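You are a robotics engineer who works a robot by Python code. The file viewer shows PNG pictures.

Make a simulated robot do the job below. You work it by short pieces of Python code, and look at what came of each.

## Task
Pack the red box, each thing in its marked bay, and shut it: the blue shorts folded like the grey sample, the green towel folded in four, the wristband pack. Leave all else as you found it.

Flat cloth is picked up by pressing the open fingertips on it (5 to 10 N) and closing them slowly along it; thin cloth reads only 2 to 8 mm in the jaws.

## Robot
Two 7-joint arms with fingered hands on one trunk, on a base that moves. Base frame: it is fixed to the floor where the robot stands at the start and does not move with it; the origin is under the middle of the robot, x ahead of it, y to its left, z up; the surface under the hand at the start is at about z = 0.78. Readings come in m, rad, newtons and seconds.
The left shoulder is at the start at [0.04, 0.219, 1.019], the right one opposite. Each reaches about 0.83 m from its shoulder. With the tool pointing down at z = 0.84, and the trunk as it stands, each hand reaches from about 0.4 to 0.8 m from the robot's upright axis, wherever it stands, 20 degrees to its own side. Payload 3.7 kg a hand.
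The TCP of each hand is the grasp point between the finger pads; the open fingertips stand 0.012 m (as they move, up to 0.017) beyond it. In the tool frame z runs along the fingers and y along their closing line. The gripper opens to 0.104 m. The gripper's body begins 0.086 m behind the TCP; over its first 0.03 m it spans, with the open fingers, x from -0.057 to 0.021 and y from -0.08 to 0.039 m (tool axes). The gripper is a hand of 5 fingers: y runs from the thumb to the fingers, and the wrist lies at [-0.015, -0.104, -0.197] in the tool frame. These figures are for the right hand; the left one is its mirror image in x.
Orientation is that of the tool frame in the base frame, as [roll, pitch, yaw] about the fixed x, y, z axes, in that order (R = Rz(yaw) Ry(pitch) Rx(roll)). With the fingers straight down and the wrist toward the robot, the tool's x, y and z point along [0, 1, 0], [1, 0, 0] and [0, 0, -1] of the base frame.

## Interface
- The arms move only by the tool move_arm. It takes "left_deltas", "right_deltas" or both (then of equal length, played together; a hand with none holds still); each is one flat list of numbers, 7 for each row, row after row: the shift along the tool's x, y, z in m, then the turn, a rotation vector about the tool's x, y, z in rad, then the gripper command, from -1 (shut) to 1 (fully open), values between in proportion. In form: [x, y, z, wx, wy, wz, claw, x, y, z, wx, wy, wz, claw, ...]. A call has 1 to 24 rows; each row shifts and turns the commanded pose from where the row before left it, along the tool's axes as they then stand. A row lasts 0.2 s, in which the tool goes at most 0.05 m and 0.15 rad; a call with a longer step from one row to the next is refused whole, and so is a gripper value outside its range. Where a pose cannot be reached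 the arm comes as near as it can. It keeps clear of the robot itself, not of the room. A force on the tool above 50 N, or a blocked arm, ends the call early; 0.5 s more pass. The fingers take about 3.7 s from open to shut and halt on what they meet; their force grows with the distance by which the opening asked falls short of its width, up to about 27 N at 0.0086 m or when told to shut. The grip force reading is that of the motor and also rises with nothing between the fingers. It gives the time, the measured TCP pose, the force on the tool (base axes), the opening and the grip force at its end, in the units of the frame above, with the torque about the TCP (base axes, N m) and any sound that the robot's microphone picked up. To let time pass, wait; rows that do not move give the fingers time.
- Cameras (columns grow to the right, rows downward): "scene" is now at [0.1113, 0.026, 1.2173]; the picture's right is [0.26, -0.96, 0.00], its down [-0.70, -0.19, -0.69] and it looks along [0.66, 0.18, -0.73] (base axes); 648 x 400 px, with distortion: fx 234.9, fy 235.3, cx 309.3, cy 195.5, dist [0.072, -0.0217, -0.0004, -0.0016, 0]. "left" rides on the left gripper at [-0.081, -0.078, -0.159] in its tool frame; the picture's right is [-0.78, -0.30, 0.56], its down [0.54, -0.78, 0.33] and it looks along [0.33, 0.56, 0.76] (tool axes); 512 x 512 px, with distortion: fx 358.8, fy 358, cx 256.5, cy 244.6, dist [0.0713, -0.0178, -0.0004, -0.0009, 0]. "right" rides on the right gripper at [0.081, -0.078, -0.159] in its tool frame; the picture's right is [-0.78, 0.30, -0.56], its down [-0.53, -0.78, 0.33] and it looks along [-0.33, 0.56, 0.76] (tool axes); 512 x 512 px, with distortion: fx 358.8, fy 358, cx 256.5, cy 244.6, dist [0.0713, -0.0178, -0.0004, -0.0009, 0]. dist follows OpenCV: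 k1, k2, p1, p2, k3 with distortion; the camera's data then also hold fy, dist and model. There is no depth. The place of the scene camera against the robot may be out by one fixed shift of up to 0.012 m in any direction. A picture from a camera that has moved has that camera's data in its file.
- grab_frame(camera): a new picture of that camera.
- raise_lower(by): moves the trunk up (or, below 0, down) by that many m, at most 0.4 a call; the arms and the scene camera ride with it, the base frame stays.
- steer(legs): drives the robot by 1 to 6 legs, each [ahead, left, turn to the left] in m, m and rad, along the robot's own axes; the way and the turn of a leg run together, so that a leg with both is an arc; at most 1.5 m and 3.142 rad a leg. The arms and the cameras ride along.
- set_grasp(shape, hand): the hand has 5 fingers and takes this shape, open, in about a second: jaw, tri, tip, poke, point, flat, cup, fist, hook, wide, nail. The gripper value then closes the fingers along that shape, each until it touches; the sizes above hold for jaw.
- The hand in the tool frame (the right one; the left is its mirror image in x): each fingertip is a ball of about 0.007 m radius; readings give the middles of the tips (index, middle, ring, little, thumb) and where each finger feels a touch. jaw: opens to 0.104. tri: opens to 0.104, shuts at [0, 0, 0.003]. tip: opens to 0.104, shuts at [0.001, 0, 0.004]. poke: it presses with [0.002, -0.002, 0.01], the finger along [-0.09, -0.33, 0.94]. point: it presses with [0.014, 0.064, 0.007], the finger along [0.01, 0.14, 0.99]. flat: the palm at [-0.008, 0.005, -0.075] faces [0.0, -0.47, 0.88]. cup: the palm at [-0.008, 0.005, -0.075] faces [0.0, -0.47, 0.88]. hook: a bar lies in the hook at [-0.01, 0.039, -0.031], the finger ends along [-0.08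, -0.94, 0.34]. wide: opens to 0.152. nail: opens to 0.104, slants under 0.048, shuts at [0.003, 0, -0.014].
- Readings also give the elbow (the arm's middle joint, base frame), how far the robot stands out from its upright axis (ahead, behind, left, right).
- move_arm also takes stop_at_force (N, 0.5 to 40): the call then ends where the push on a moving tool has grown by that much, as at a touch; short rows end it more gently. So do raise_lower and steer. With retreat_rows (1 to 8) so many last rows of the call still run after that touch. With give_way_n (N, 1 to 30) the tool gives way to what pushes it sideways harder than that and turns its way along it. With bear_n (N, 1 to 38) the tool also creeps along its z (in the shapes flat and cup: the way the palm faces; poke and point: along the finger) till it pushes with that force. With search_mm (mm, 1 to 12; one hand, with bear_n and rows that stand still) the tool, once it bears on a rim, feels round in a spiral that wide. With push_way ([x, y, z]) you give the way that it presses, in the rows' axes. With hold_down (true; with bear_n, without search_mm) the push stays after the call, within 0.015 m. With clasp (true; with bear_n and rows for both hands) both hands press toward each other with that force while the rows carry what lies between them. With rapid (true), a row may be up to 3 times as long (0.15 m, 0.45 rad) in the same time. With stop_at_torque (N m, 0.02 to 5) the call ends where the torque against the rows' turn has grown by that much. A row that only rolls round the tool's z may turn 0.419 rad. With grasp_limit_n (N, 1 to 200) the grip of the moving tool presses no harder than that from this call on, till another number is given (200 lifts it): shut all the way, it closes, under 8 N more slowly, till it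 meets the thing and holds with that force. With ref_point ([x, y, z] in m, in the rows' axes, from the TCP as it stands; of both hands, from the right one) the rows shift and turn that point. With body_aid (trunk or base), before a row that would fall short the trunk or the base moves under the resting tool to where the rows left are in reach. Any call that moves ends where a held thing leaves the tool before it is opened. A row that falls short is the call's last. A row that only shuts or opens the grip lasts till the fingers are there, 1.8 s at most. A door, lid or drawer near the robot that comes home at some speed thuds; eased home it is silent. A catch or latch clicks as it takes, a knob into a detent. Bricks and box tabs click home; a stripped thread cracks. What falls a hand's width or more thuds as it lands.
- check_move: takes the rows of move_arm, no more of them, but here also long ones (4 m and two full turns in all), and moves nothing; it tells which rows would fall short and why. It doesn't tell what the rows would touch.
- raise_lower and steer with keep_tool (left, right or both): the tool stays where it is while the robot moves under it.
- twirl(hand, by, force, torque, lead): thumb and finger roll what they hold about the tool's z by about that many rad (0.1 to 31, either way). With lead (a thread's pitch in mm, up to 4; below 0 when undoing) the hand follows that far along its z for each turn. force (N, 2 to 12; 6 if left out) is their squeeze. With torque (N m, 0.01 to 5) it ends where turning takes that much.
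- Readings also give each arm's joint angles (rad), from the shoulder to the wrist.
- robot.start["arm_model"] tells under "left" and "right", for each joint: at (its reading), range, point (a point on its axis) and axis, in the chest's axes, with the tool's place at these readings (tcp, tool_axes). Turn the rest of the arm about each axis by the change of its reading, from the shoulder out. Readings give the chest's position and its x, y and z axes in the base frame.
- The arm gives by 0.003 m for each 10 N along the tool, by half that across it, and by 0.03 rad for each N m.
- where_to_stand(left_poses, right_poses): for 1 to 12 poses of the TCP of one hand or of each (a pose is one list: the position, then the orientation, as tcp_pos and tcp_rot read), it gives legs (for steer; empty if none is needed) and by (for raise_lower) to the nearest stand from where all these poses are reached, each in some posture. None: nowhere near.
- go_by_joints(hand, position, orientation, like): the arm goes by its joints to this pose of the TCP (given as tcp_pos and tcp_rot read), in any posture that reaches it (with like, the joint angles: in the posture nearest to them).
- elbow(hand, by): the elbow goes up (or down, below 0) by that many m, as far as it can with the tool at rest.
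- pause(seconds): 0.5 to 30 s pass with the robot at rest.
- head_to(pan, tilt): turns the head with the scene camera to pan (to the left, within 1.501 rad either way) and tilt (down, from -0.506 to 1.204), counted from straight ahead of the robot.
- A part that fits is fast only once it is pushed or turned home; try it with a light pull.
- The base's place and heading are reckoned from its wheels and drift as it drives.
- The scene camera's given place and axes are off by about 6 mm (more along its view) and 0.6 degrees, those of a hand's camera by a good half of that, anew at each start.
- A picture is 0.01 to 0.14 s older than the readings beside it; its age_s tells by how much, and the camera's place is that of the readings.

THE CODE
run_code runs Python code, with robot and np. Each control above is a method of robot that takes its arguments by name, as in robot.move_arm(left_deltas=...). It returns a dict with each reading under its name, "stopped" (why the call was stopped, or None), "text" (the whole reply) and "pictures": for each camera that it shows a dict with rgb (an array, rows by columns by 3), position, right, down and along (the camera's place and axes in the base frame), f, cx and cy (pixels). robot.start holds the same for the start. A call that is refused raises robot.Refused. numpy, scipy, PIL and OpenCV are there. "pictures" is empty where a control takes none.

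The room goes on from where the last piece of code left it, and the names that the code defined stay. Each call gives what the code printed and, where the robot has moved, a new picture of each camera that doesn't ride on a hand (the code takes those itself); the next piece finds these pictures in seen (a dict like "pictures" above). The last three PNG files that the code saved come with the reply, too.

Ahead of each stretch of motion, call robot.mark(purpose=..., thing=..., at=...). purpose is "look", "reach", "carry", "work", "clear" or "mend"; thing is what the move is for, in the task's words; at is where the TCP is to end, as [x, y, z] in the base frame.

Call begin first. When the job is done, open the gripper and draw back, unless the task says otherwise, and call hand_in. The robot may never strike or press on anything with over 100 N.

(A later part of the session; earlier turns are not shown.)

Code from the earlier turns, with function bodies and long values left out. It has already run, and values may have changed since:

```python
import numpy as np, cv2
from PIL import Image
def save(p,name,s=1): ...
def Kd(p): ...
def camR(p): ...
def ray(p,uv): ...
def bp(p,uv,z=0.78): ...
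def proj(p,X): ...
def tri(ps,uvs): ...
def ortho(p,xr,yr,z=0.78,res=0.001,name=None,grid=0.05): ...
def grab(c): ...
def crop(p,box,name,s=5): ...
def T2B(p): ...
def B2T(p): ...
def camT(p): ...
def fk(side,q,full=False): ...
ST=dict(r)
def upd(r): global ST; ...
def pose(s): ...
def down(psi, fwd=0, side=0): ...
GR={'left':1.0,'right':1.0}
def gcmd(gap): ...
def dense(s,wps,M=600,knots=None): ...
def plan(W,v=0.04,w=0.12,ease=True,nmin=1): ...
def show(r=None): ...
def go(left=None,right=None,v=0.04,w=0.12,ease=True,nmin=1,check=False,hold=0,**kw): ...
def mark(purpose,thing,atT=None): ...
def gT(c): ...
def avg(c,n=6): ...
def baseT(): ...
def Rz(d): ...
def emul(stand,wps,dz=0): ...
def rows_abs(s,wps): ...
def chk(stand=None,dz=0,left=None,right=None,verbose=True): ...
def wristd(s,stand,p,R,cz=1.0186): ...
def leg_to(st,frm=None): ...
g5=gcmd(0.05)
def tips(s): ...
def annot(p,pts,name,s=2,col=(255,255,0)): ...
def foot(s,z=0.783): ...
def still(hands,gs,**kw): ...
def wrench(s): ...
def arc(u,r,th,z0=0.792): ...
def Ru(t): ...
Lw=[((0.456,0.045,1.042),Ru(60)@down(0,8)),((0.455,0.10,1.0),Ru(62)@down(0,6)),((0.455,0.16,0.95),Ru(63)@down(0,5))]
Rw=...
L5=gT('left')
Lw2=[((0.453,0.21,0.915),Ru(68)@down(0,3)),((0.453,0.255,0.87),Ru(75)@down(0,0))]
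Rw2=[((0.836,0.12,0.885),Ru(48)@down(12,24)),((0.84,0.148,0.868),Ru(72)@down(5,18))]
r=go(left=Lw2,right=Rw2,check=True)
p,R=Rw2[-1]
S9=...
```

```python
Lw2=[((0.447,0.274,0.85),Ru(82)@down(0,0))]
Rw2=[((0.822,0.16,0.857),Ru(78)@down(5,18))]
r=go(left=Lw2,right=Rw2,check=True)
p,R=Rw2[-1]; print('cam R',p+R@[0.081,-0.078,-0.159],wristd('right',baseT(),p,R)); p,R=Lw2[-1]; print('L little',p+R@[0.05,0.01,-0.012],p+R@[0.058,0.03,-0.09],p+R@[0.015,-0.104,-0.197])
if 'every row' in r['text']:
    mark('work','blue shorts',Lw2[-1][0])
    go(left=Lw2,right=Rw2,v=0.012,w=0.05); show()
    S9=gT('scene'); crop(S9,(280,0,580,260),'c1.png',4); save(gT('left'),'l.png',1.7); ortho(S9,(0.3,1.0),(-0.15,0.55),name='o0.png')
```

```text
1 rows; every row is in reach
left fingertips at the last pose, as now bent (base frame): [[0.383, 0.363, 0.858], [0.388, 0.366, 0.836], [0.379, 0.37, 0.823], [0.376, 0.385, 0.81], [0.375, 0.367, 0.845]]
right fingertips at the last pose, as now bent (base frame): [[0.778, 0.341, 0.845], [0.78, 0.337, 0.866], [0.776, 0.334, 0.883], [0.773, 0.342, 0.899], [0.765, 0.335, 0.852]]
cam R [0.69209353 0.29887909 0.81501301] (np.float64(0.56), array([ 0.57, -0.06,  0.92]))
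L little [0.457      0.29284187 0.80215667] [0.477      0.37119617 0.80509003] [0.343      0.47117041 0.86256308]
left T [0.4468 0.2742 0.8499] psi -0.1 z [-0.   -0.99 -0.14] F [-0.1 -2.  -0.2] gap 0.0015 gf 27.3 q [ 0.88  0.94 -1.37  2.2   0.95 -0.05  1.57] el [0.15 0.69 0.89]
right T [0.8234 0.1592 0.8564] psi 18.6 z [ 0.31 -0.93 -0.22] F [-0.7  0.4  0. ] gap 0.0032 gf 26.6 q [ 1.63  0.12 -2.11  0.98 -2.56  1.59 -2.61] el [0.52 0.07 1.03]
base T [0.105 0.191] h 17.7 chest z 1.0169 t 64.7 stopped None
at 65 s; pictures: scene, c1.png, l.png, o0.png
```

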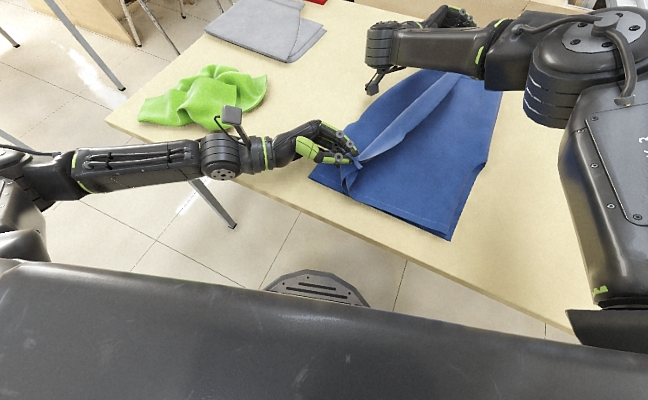

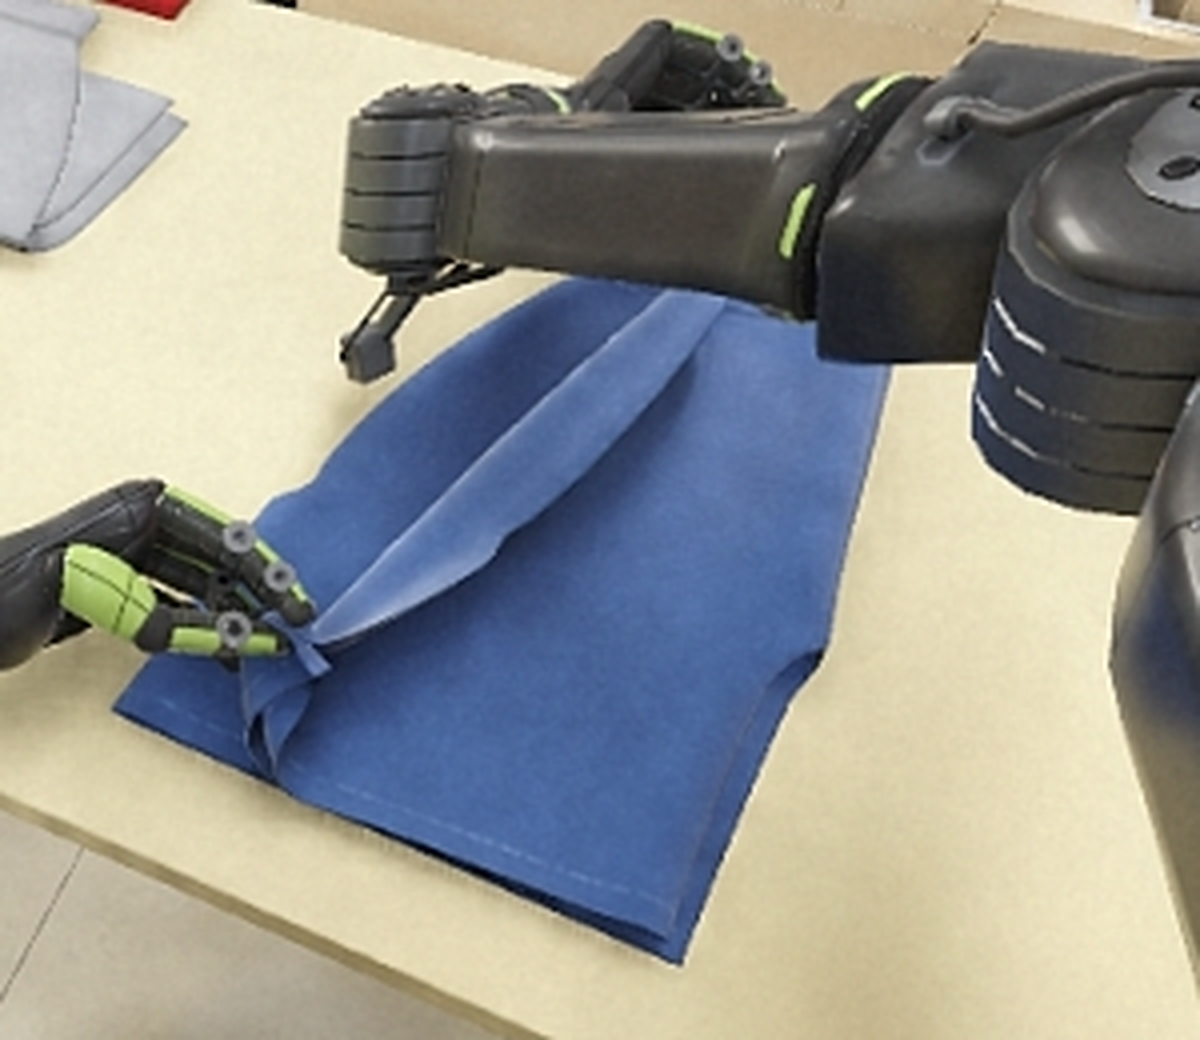

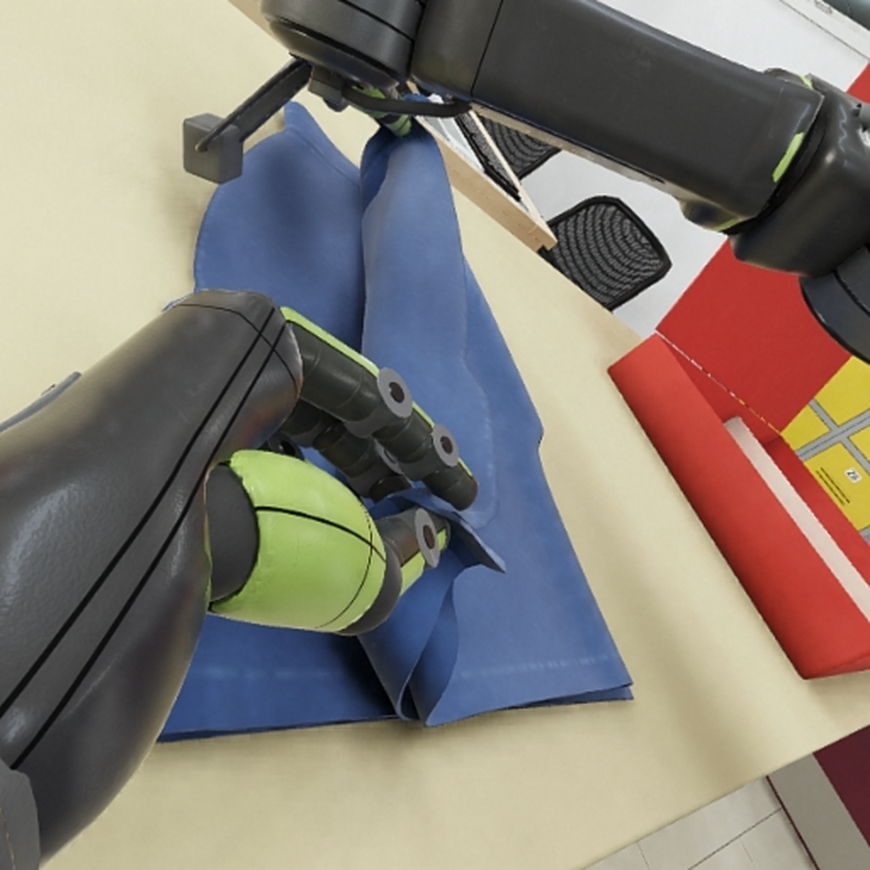

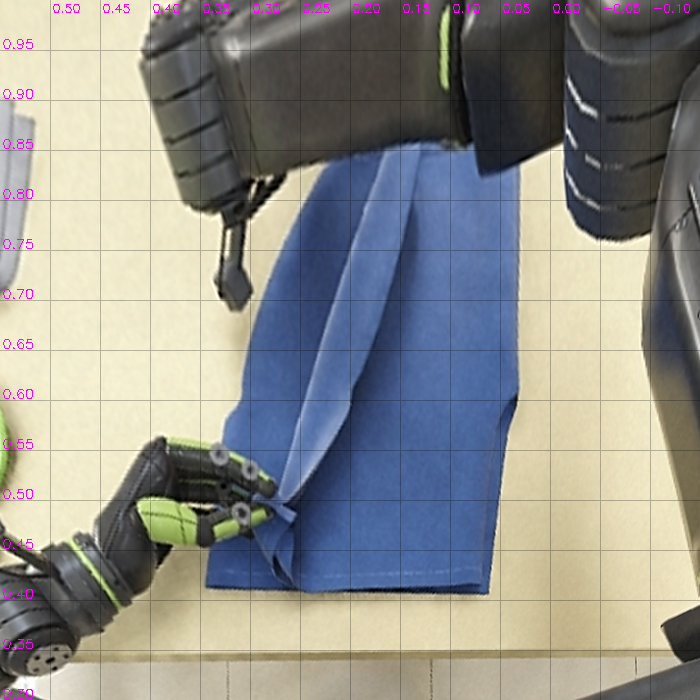

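```python
g=gcmd(0.04)
Lw2=[((0.447,0.279,0.851),Ru(82)@down(0,0),gcmd(0.012)),((0.447,0.295,0.855),Ru(82)@down(0,0),gcmd(0.03)),((0.447,0.35,0.895),Ru(70)@down(0,0),g),((0.46,0.375,0.95),Ru(45)@down(0,0),gcmd(0.05))]
Rw2=[((0.822,0.164,0.858),Ru(78)@down(5,18),gcmd(0.012)),((0.822,0.178,0.862),Ru(78)@down(5,18),gcmd(0.03)),((0.815,0.225,0.90),Ru(62)@down(5,18),g),((0.80,0.23,0.95),Ru(35)@down(5,18),gcmd(0.05))]
r=go(left=Lw2,right=Rw2,check=True)
if 'every row' in r['text']:
    mark('clear','blue shorts',Lw2[-1][0])
    go(left=Lw2[:2],right=Rw2[:2],nmin=6,ease=False)
    go(left=Lw2[2:],right=Rw2[2:],v=0.03); show()
    S9=gT('scene'); crop(S9,(280,0,580,260),'c1.png',4); save(gT('left'),'l.png',1.7); save(gT('right'),'r.png',1.7)
```

```text
9 rows; left hand would fall short: row 7, 8 (row 7: joint 3, 7 at its end (1 is at the shoulder); short by 0.008 m and 0.052 rad; another posture of the arm reaches the last pose; with body_aid the robot looks for a place from which the rows are in reach)
left fingertips at the last pose, as now bent (base frame): [[0.375, 0.46, 0.954], [0.377, 0.475, 0.938], [0.366, 0.486, 0.931], [0.363, 0.506, 0.929], [0.364, 0.47, 0.947]]
right fingertips at the last pose, as now bent (base frame): [[0.739, 0.412, 0.943], [0.743, 0.395, 0.955], [0.742, 0.381, 0.966], [0.741, 0.376, 0.984], [0.726, 0.402, 0.946]]
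at 65 s; pictures: scene
```

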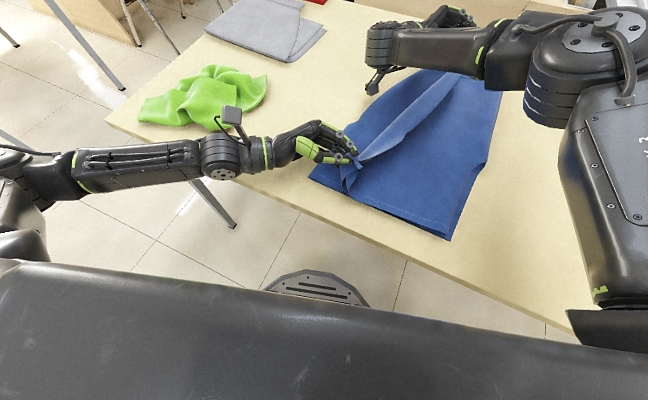

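```python
cands=[[((0.449,0.279,0.851),Ru(81)@down(0,0),gcmd(0.012)),((0.452,0.295,0.857),Ru(77)@down(0,0),gcmd(0.03)),((0.47,0.345,0.895),Ru(55)@down(0,0),g),((0.52,0.37,0.95),Ru(25)@down(0,0),gcmd(0.05))],
[((0.449,0.279,0.851),Ru(81)@down(0,0),gcmd(0.012)),((0.452,0.295,0.857),Ru(77)@down(0,-3),gcmd(0.03)),((0.46,0.345,0.895),Ru(55)@down(0,-10),g),((0.5,0.37,0.95),Ru(25)@down(0,-5),gcmd(0.05))],
[((0.449,0.279,0.851),Ru(81)@down(0,0),gcmd(0.012)),((0.452,0.295,0.857),Ru(77)@down(0,3),gcmd(0.03)),((0.48,0.345,0.895),Ru(55)@down(0,12),g),((0.54,0.37,0.95),Ru(25)@down(0,12),gcmd(0.05))]]
for Lw2 in cands:
    r=go(left=Lw2,right=Rw2,check=True)
    if 'every row' in r['text']:
        mark('clear','blue shorts',Lw2[-1][0])
        go(left=Lw2[:2],right=Rw2[:2],nmin=6,ease=False)
        go(left=Lw2[2:],right=Rw2[2:],v=0.03); show()
        S9=gT('scene'); crop(S9,(280,0,580,260),'c1.png',4); save(gT('left'),'l.png',1.7); save(gT('right'),'r.png',1.7)
        break
```

```text
11 rows; every row is in reach
left fingertips at the last pose, as now bent (base frame): [[0.435, 0.467, 0.95], [0.435, 0.487, 0.94], [0.424, 0.5, 0.938], [0.421, 0.518, 0.944], [0.424, 0.479, 0.948]]
right fingertips at the last pose, as now bent (base frame): [[0.739, 0.412, 0.943], [0.743, 0.395, 0.955], [0.742, 0.381, 0.966], [0.741, 0.376, 0.984], [0.726, 0.402, 0.946]]
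left T [0.5209 0.3691 0.9493] psi -0.1 z [ 0.   -0.42 -0.91] F [-0.8 -0.1 -0.1] gap 0.0487 gf 0.0 q [ 2.26  0.74 -2.04  2.02  1.69 -0.68  1.14] el [0.2  0.66 1.17]
right T [0.8007 0.2296 0.95  ] psi 14.9 z [ 0.31 -0.52 -0.79] F [-0.3 -0.   0.2] gap 0.0487 gf 0.1 q [ 1.82  0.26 -1.74  1.18 -2.34  1.53 -2.32] el [0.52 0.03 1.09]
base T [0.104 0.191] h 17.7 chest z 1.0164 t 70.1 stopped None
at 70 s; pictures: scene, c1.png, l.png, r.png
```

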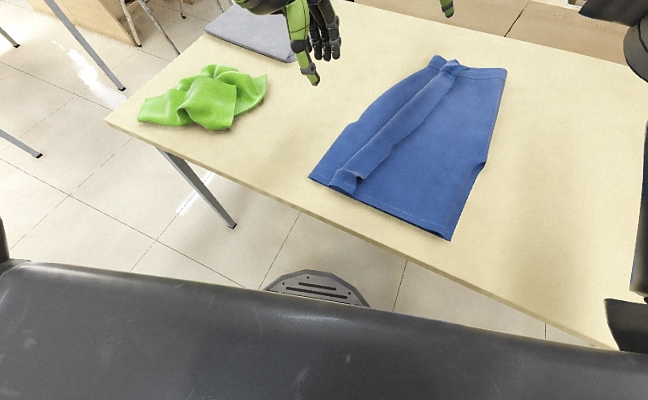

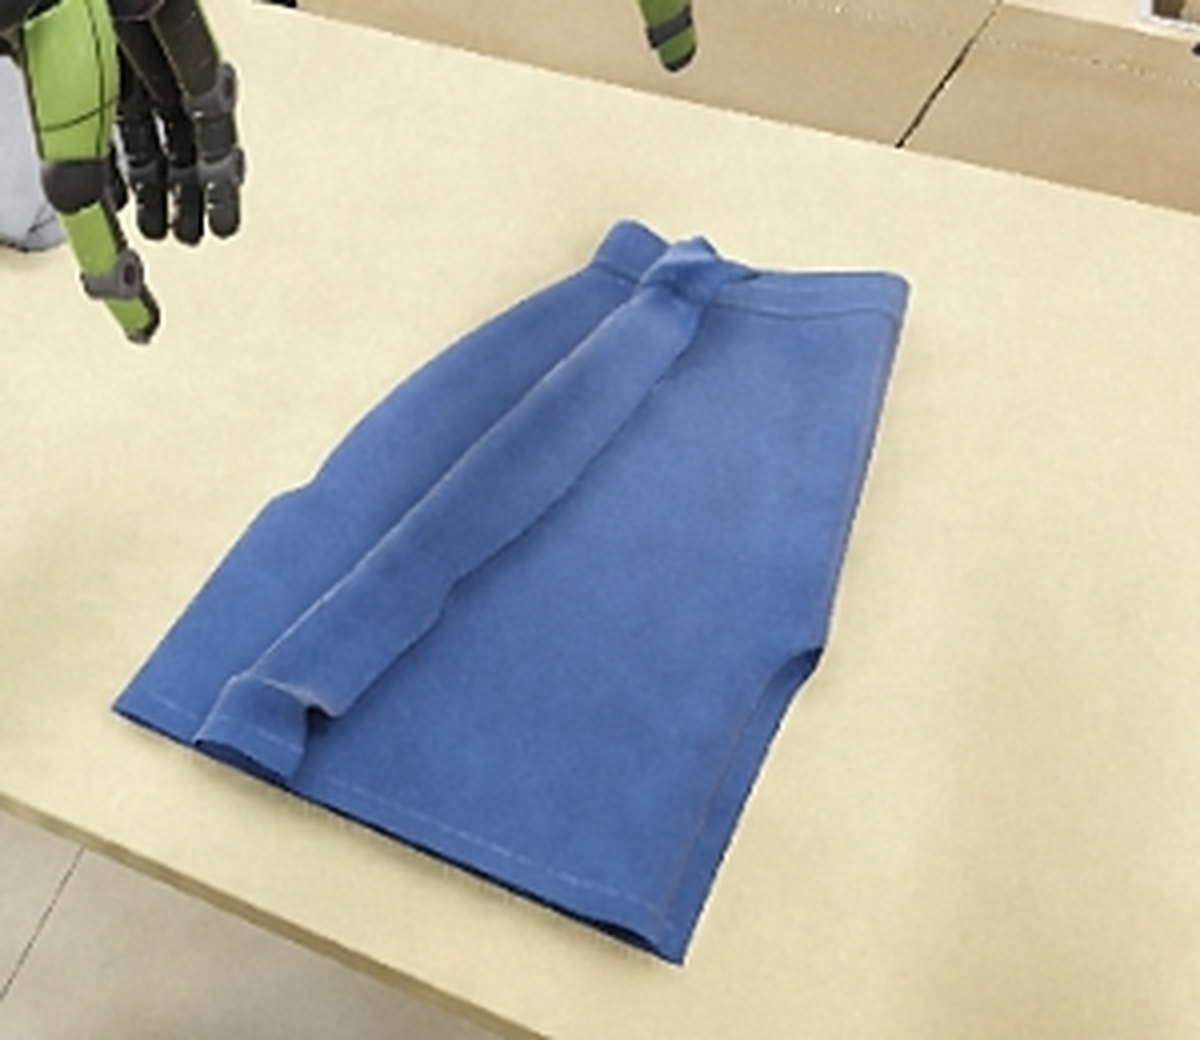

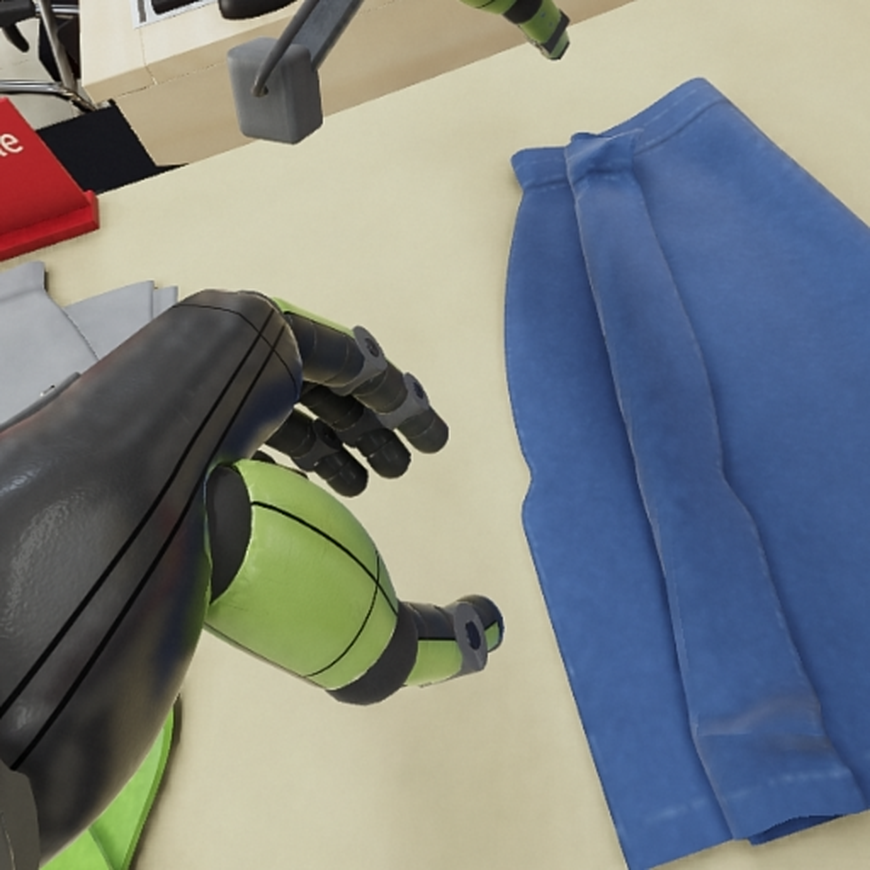

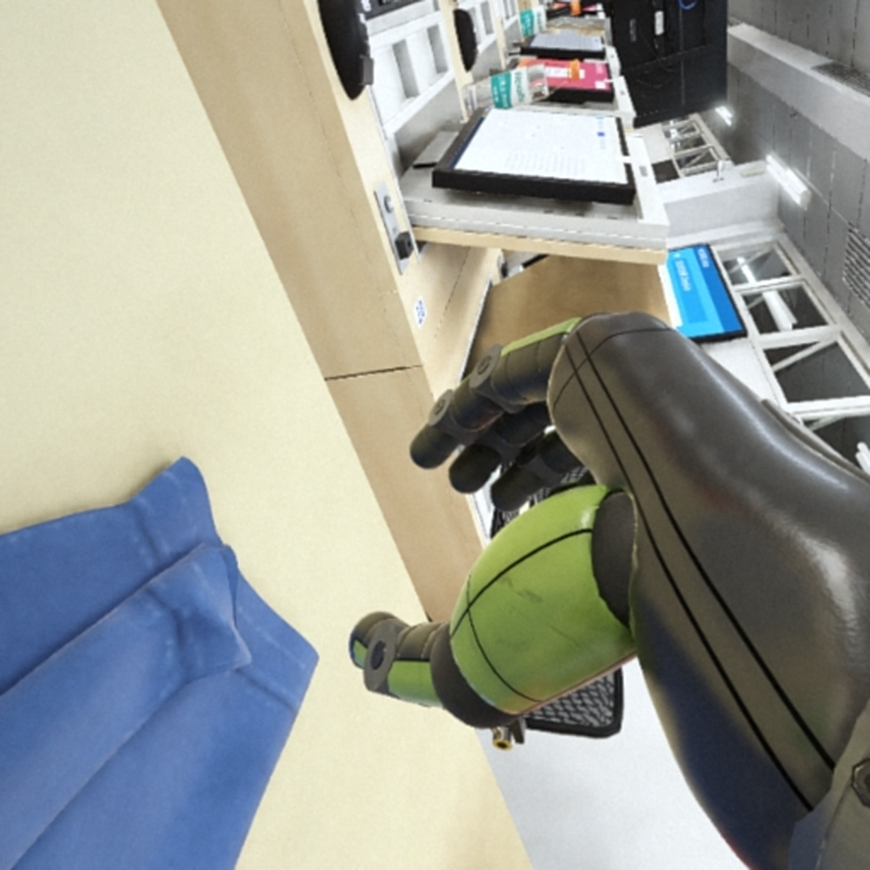

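```python
show()
S10=avg('scene',4); L6=avg('left',4); R6=avg('right',4)
a=ortho(S10,(0.35,0.95),(-0.02,0.42),z=0.787,res=0.0006); b=ortho(L6,(0.35,0.95),(-0.02,0.42),z=0.787,res=0.0006)
Image.fromarray(np.concatenate([a,b],1)).save('o0.png')
print('notch',tri([S10,L6],[(280+458/4-.5,578/4-.5),(724/1.7-.5,478/1.7-.5)]))
print('ridge end',tri([S10,L6],[(280+340/4-.5,712/4-.5),(822/1.7-.5,735/1.7-.5)]))
print('hem corner',tri([S10,L6],[(280+292/4-.5,780/4-.5),(868/1.7-.5,810/1.7-.5)]))
print('lower notch',tri([S10,L6],[(280+303/4-.5,488/4-.5),(529/1.7-.5,483/1.7-.5)]))
```

```text
left T [0.5209 0.3691 0.9493] psi -0.1 z [ 0.   -0.42 -0.91] F [-0.8 -0.1 -0.1] gap 0.0487 gf 0.0 q [ 2.26  0.74 -2.04  2.02  1.69 -0.68  1.14] el [0.2  0.66 1.17]
right T [0.8007 0.2296 0.95  ] psi 14.9 z [ 0.31 -0.52 -0.79] F [-0.3 -0.   0.2] gap 0.0487 gf 0.1 q [ 1.82  0.26 -1.74  1.18 -2.34  1.53 -2.32] el [0.52 0.03 1.09]
base T [0.104 0.191] h 17.7 chest z 1.0164 t 70.1 stopped None
notch (array([0.56274202, 0.21448339, 0.78706532]), [0.0019306493660031568, 0.0019306493660030638])
ridge end (array([0.44098528, 0.24595345, 0.80588365]), [0.007857773297881876, 0.007857773297881787])
hem corner (array([0.40967109, 0.24773117, 0.79095566]), [0.0009890038597199842, 0.0009890038597199643])
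lower notch (array([0.61096112, 0.31522803, 0.76378627]), [0.00029968789927661794, 0.000299687899276732])
at 70 s; pictures: o0.png
```

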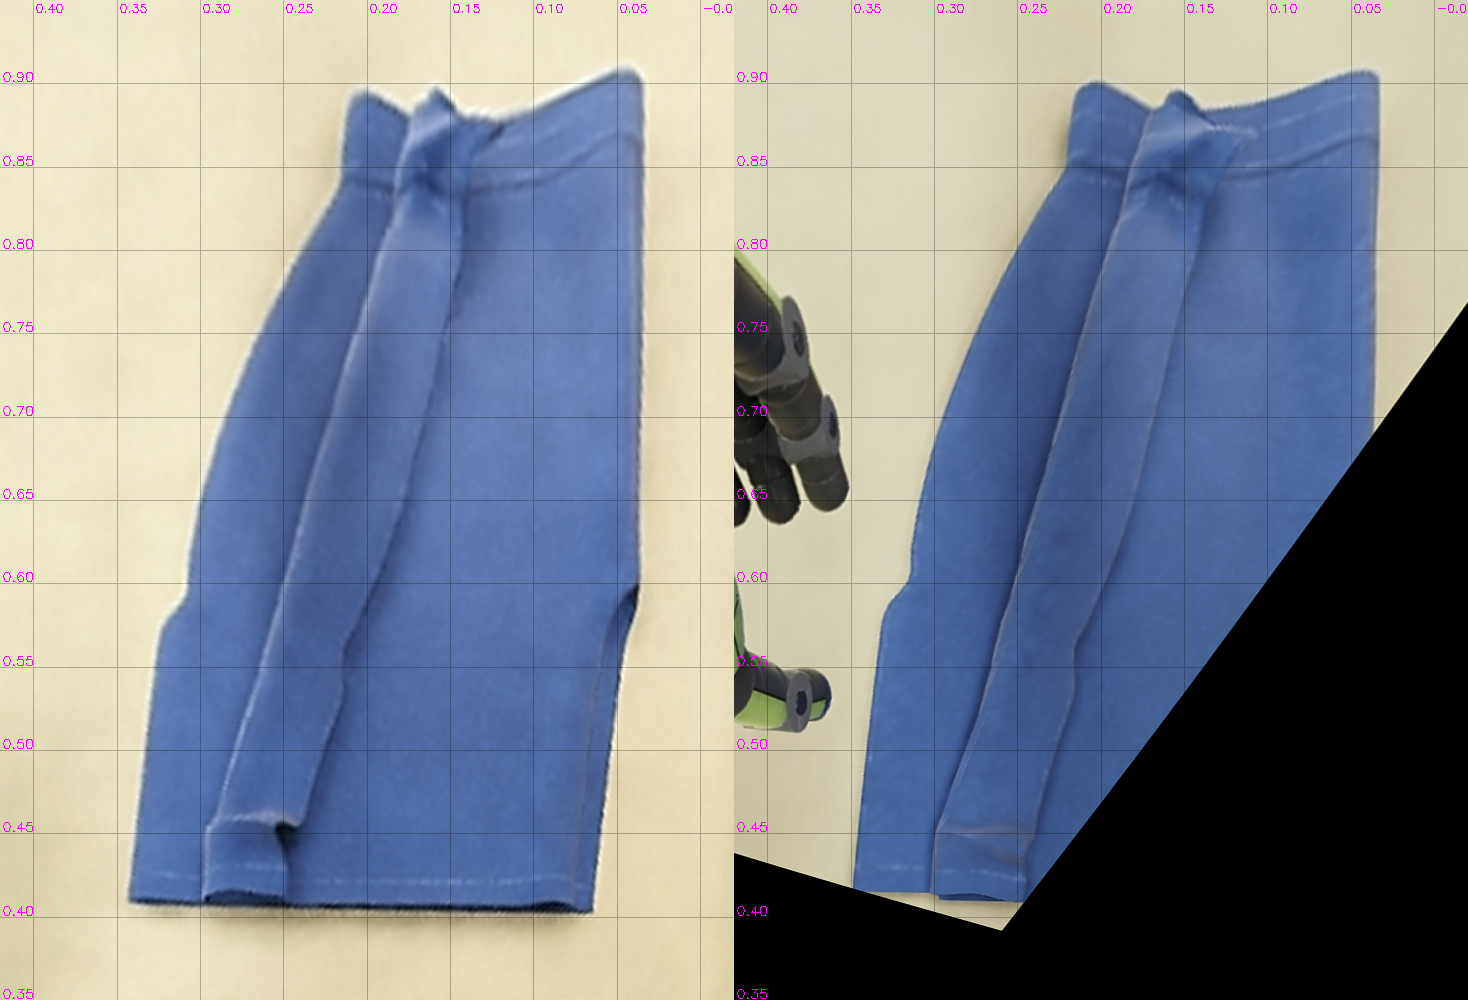

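```python
g4=gcmd(0.04)
Rg=down(-14,2,8)
Lw=[((0.58,0.28,0.89),down(-8,1,-5),g4),((0.625,0.208,0.835),Rg,g4),((0.628,0.204,0.808),Rg,g4)]
Rw=[((0.79,0.10,0.95),down(15,15,-15),g5),((0.80,0.0,0.935),down(12,12,0),g5),((0.80,-0.015,0.93),down(12,12,0),g5)]
r=go(left=Lw,right=Rw,check=True)
if 'every row' in r['text']:
    mark('mend','blue shorts',Lw[-1][0])
    go(left=Lw,right=Rw,v=0.035); show()
    L7=gT('left'); annot(L7,foot('left',0.789),'l.png'); R7=gT('right'); save(R7,'r.png',1.5); print(ST['left_fingertips'],tips('left').round(4))
```

```text
10 rows; every row is in reach
left fingertips at the last pose, as now bent (base frame): [[0.599, 0.331, 0.804], [0.599, 0.348, 0.807], [0.6, 0.364, 0.813], [0.602, 0.377, 0.827], [0.534, 0.339, 0.804]]
right fingertips at the last pose, as now bent (base frame): [[0.809, 0.18, 0.931], [0.817, 0.164, 0.931], [0.823, 0.149, 0.935], [0.828, 0.135, 0.947], [0.755, 0.149, 0.919]]
left T [0.6271 0.2045 0.8082] psi -14.3 z [ 0.06  0.12 -0.99] F [ 0.1 -0.   0. ] gap 0.0407 gf 0.0 q [ 1.86 -0.08 -1.95  1.48  1.18 -0.96  1.19] el [0.38 0.46 1.1 ]
right T [ 0.7987 -0.0143  0.9287] psi 11.8 z [ 0.21  0.05 -0.98] F [-0.3 -0.1  0.1] gap 0.0487 gf 0.0 q [ 1.75  1.17 -1.55  1.58 -1.95  1.02 -2.53] el [ 0.43 -0.23  1.04]
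base T [0.104 0.191] h 17.7 chest z 1.0165 t 73.5 stopped None
[[-0.0059, 0.0268, 0.0044], [0.0111, 0.0271, 0.004], [0.0272, 0.0284, 0.0002], [0.0436, 0.0293, -0.0124], [0.0001, -0.0278, 0.0026]] [[0.6519 0.1928 0.8039]
 [0.6563 0.209  0.8065]
 [0.6612 0.2237 0.8125]
 [0.6652 0.2377 0.8272]
 [0.6004 0.2118 0.8048]]
at 73 s; pictures: scene, l.png, r.png
```

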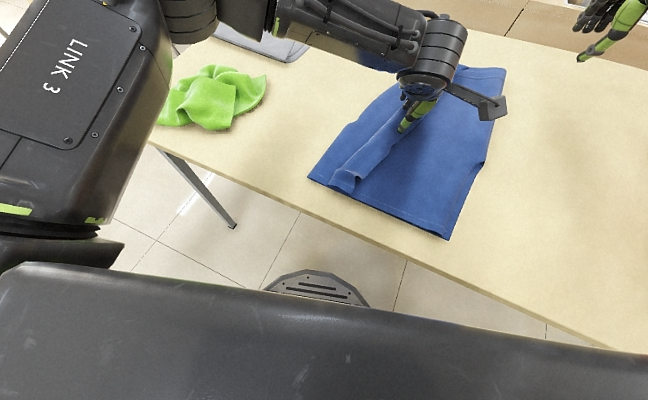

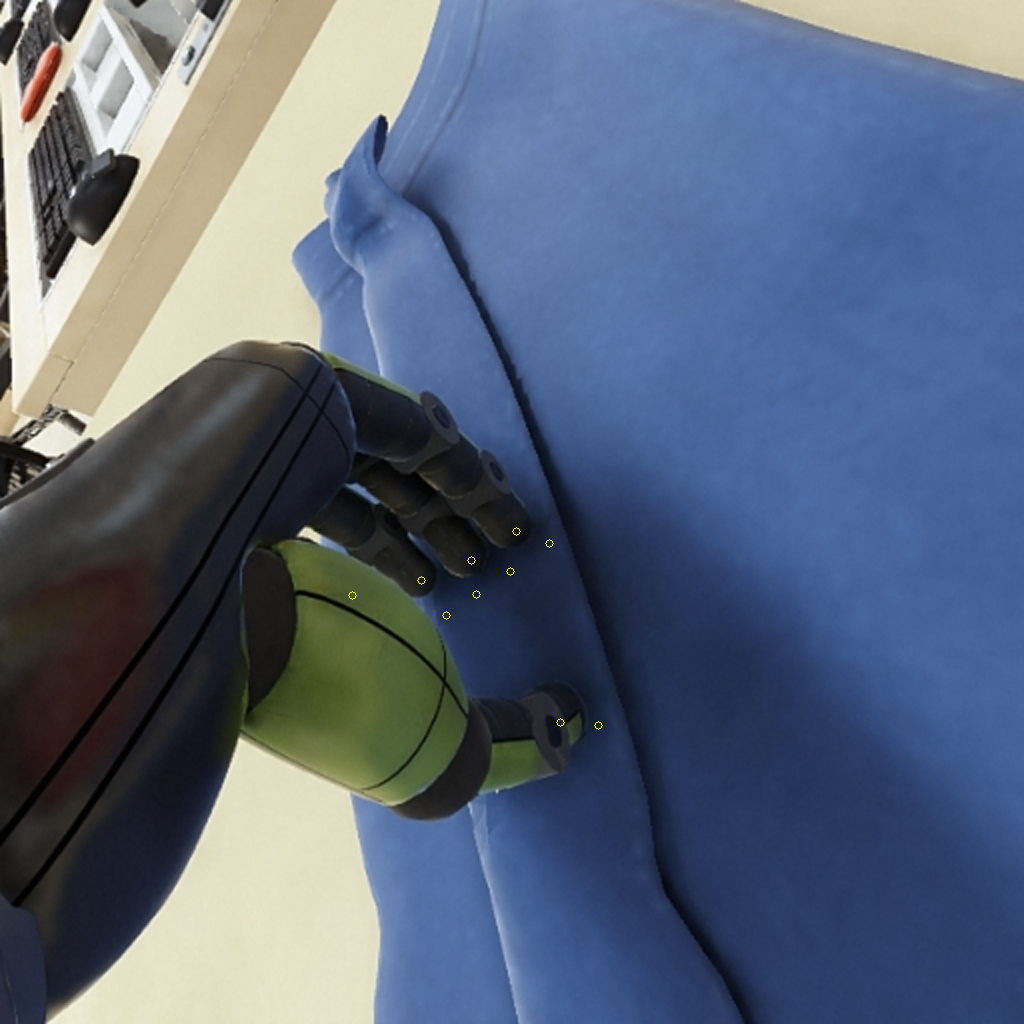

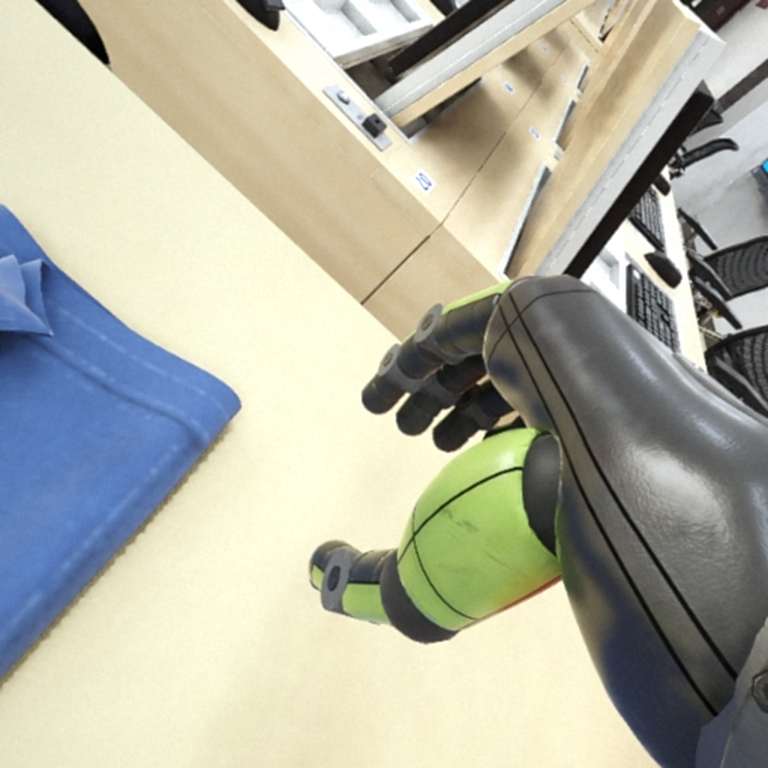

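```python
def press(hands,gap,n=7,rows=6,tries=3):
    for i in range(tries):
        r=still(hands,[gcmd(gap)]*rows,bear_n=n)
        if all(ST[s+'_ft_force'][2]>0.6*n for s in hands) or r['stopped']: break
        rows=4
    return r
def pinch(hands,gap,n=7,rows=10):
    r=still(hands,list(np.linspace(gcmd(gap),-1,rows+1)[1:])+[-1],bear_n=n); return r
mark('mend','blue shorts',(0.628,0.204,0.797))
r=press(['left'],0.04,5,rows=8); show(); print(wrench('left'))
if ST['left_ft_force'][2]>3:
    r=pinch(['left'],0.04,5,9); show(); print(wrench('left'),ST['left_fingertips'])
L7=gT('left'); annot(L7,tips('left'),'l.png')
```

```text
left T [0.6278 0.205  0.7996] psi -14.3 z [ 0.06  0.12 -0.99] F [-0.5 -0.1  5.1] gap 0.0401 gf 0.0 q [ 1.84 -0.08 -1.96  1.47  1.17 -0.96  1.2 ] el [0.38 0.46 1.09]
right T [ 0.7984 -0.0144  0.9288] psi 11.7 z [ 0.21  0.05 -0.98] F [-0.5 -0.2  0. ] gap 0.0487 gf 0.0 q [ 1.75  1.17 -1.55  1.58 -1.95  1.02 -2.53] el [ 0.43 -0.23  1.04]
base T [0.104 0.191] h 17.7 chest z 1.0167 t 75.4 stopped None
(array([ 0.47, -0.34, -5.1 ]), array([ 0.056, -0.052,  0.026]))
left T [0.628  0.2047 0.7987] psi -14.4 z [ 0.07  0.13 -0.99] F [ 0.4 -1.5  5.9] gap 0.0073 gf 26.6 q [ 1.84 -0.08 -1.96  1.47  1.16 -0.96  1.2 ] el [0.38 0.46 1.09]
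right T [ 0.7989 -0.0148  0.9285] psi 11.7 z [ 0.21  0.05 -0.98] F [-0.2 -0.2 -0.1] gap 0.0487 gf 0.0 q [ 1.75  1.17 -1.55  1.58 -1.95  1.02 -2.53] el [ 0.43 -0.23  1.04]
base T [0.104 0.191] h 17.7 chest z 1.0167 t 79.6 stopped None
(array([-0.56,  0.94, -6.01]), array([-0.075, -0.049,  0.018])) [[-0.0033, 0.0134, 0.005], [0.0117, 0.0091, 0.0029], [0.0275, 0.0065, 0.0014], [0.0427, 0.0089, -0.0119], [-0.0008, -0.0023, -0.0011]]
at 80 s; pictures: scene, l.png
```

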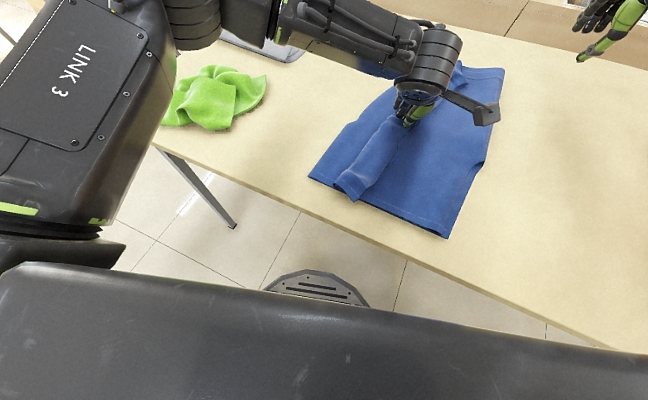

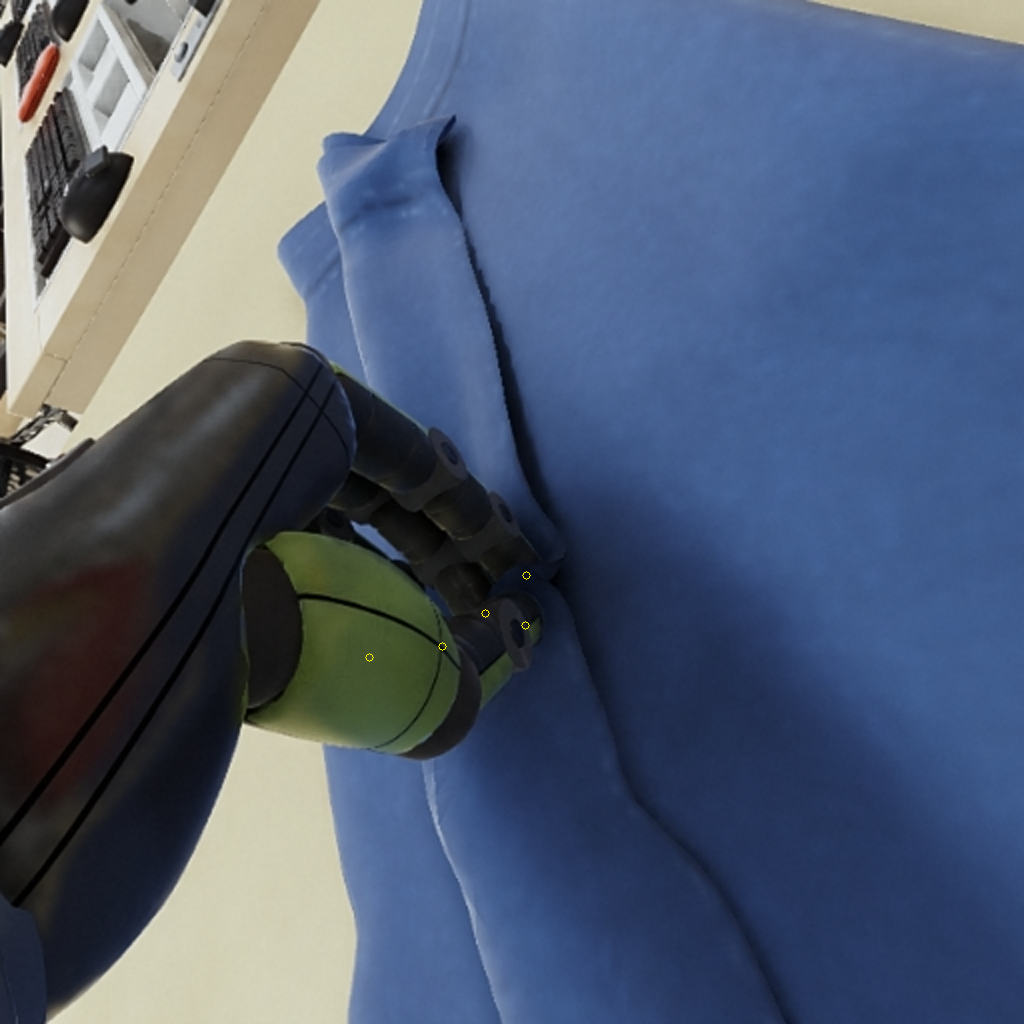

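```python
GR['left']=-1
def Rc(t): return Rz(-14)@Ru(t)@down(0,2)
Lw=[((0.630,0.212,0.828),Rc(5)),((0.637,0.24,0.848),Rc(35)),((0.645,0.275,0.842),Rc(68))]
r=go(left=Lw,check=True)
if 'every row' in r['text']:
    mark('mend','blue shorts',Lw[-1][0])
    go(left=Lw,v=0.02,w=0.11); show()
    S9=gT('scene'); crop(S9,(280,0,580,260),'c1.png',4); save(gT('left'),'l.png',1.7); save(gT('right'),'r.png',1.5)
```

```text
13 rows; every row is in reach
left fingertips at the last pose, as now bent (base frame): [[0.581, 0.406, 0.842], [0.577, 0.413, 0.828], [0.575, 0.421, 0.813], [0.577, 0.439, 0.804], [0.566, 0.412, 0.84]]
left T [0.6451 0.2769 0.8385] psi -12.3 z [-0.19 -0.91 -0.38] F [-1.3 -1.2 -0.3] gap 0.0046 gf 27.2 q [ 1.13  0.38 -1.19  1.22  2.18 -0.73  0.17] el [0.31 0.59 0.9 ]
right T [ 0.7991 -0.0145  0.9284] psi 11.7 z [ 0.21  0.05 -0.98] F [-0.2  0.2  0.2] gap 0.0487 gf 0.1 q [ 1.75  1.18 -1.55  1.58 -1.95  1.02 -2.53] el [ 0.43 -0.23  1.04]
base T [0.104 0.191] h 17.7 chest z 1.0175 t 83.0 stopped None
at 83 s; pictures: scene, c1.png, l.png, r.png
```

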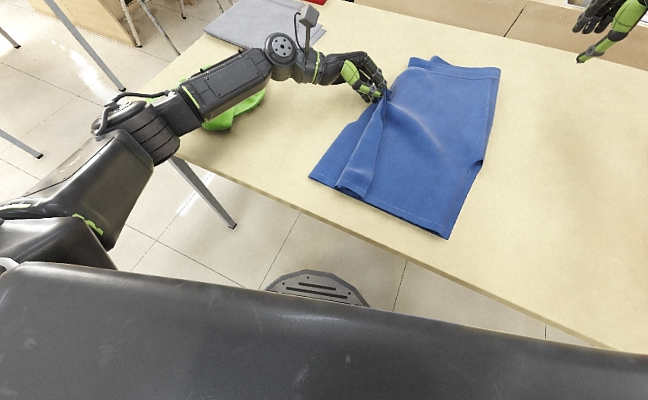

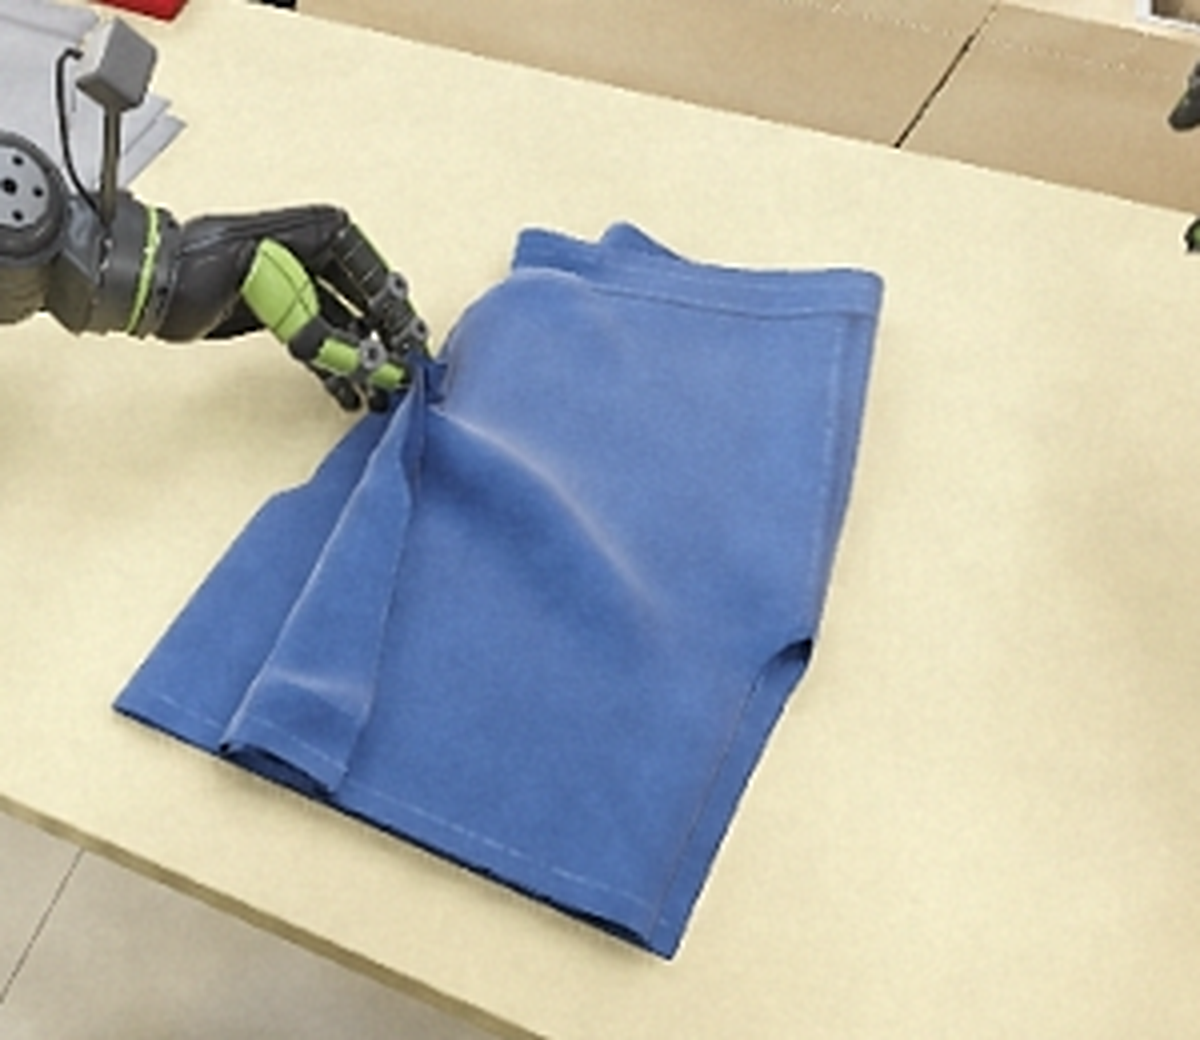

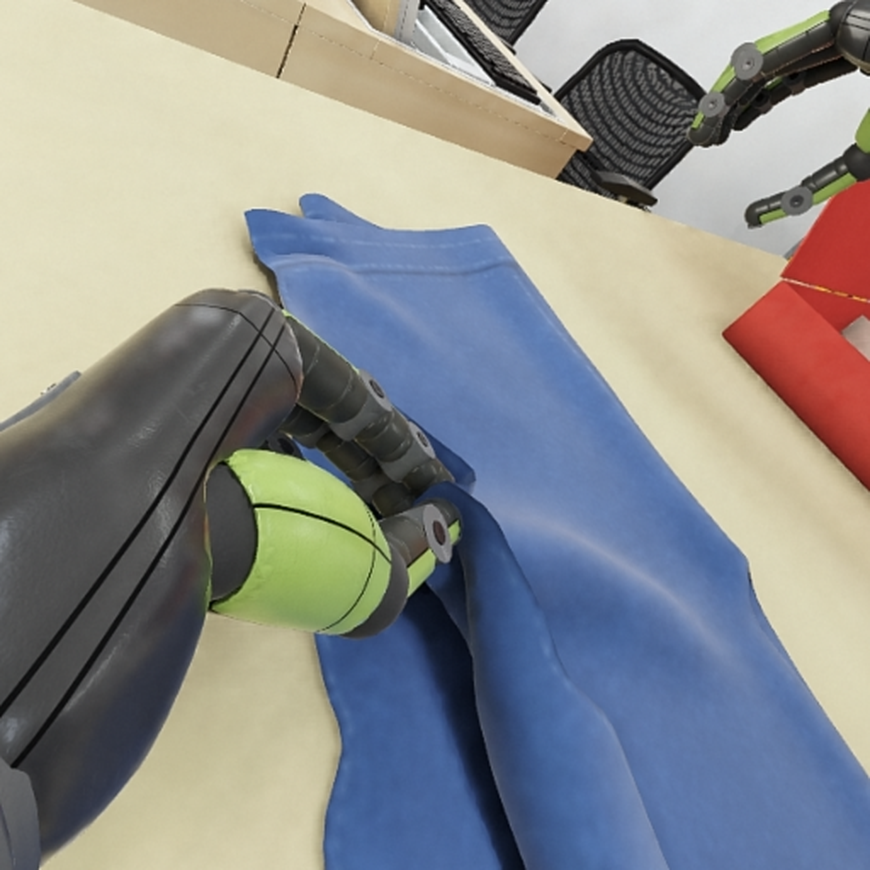

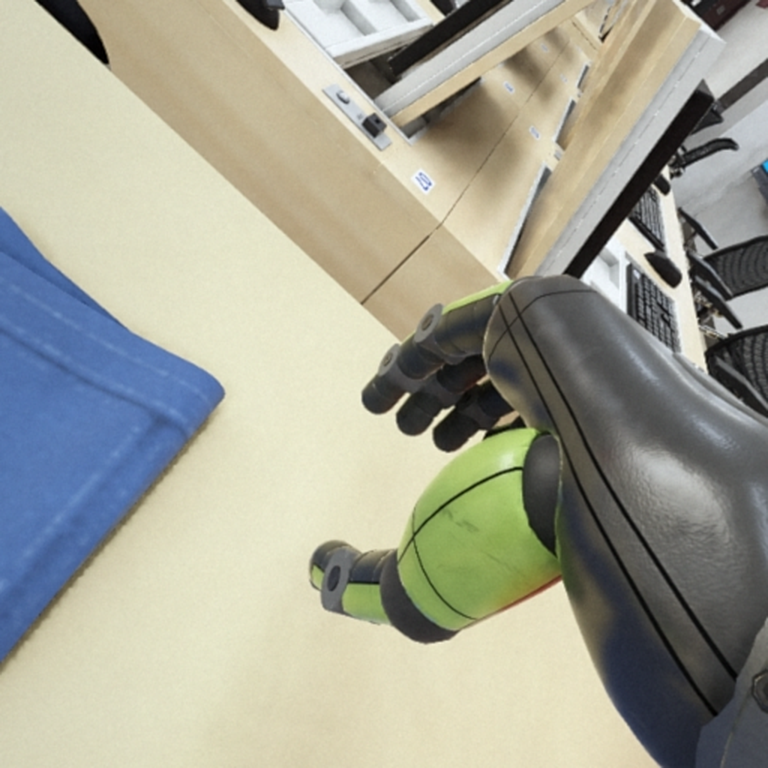

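```python
Lw=[((0.638,0.279,0.836),Rc(68),gcmd(0.012)),((0.634,0.287,0.837),Rc(68),gcmd(0.032))]
Lw2=[((0.62,0.33,0.86),Rc(55),g4),((0.56,0.345,0.91),Rc(20),g4)]
r=go(left=Lw+Lw2,check=True)
if 'every row' in r['text']:
    mark('clear','blue shorts',Lw2[-1][0])
    go(left=Lw,nmin=6,ease=False); go(left=Lw2,v=0.03); show()
    S10=avg('scene',3); L6=avg('left',3); crop(S10,(280,0,580,260),'c1.png',4)
    a=ortho(S10,(0.35,0.95),(-0.02,0.42),z=0.787,res=0.0006); b=ortho(L6,(0.35,0.95),(-0.02,0.42),z=0.787,res=0.0006)
    Image.fromarray(np.concatenate([a,b],1)).save('o0.png')
```

```text
10 rows; every row is in reach
left fingertips at the last pose, as now bent (base frame): [[0.483, 0.456, 0.907], [0.477, 0.468, 0.904], [0.475, 0.485, 0.9], [0.476, 0.503, 0.907], [0.469, 0.459, 0.911]]
left T [0.5598 0.3446 0.9107] psi -13.3 z [-0.05 -0.34 -0.94] F [-0.3  0.1 -0.1] gap 0.0391 gf 0.1 q [ 1.72  0.66 -1.52  1.84  1.52 -0.94  0.82] el [0.27 0.66 1.06]
right T [ 0.7991 -0.0143  0.9284] psi 11.8 z [ 0.21  0.05 -0.98] F [-0.2  0.1  0.4] gap 0.0487 gf 0.0 q [ 1.75  1.17 -1.55  1.57 -1.95  1.02 -2.53] el [ 0.43 -0.23  1.04]
base T [0.104 0.191] h 17.7 chest z 1.0166 t 87.7 stopped None
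at 88 s; pictures: scene, c1.png, o0.png
```

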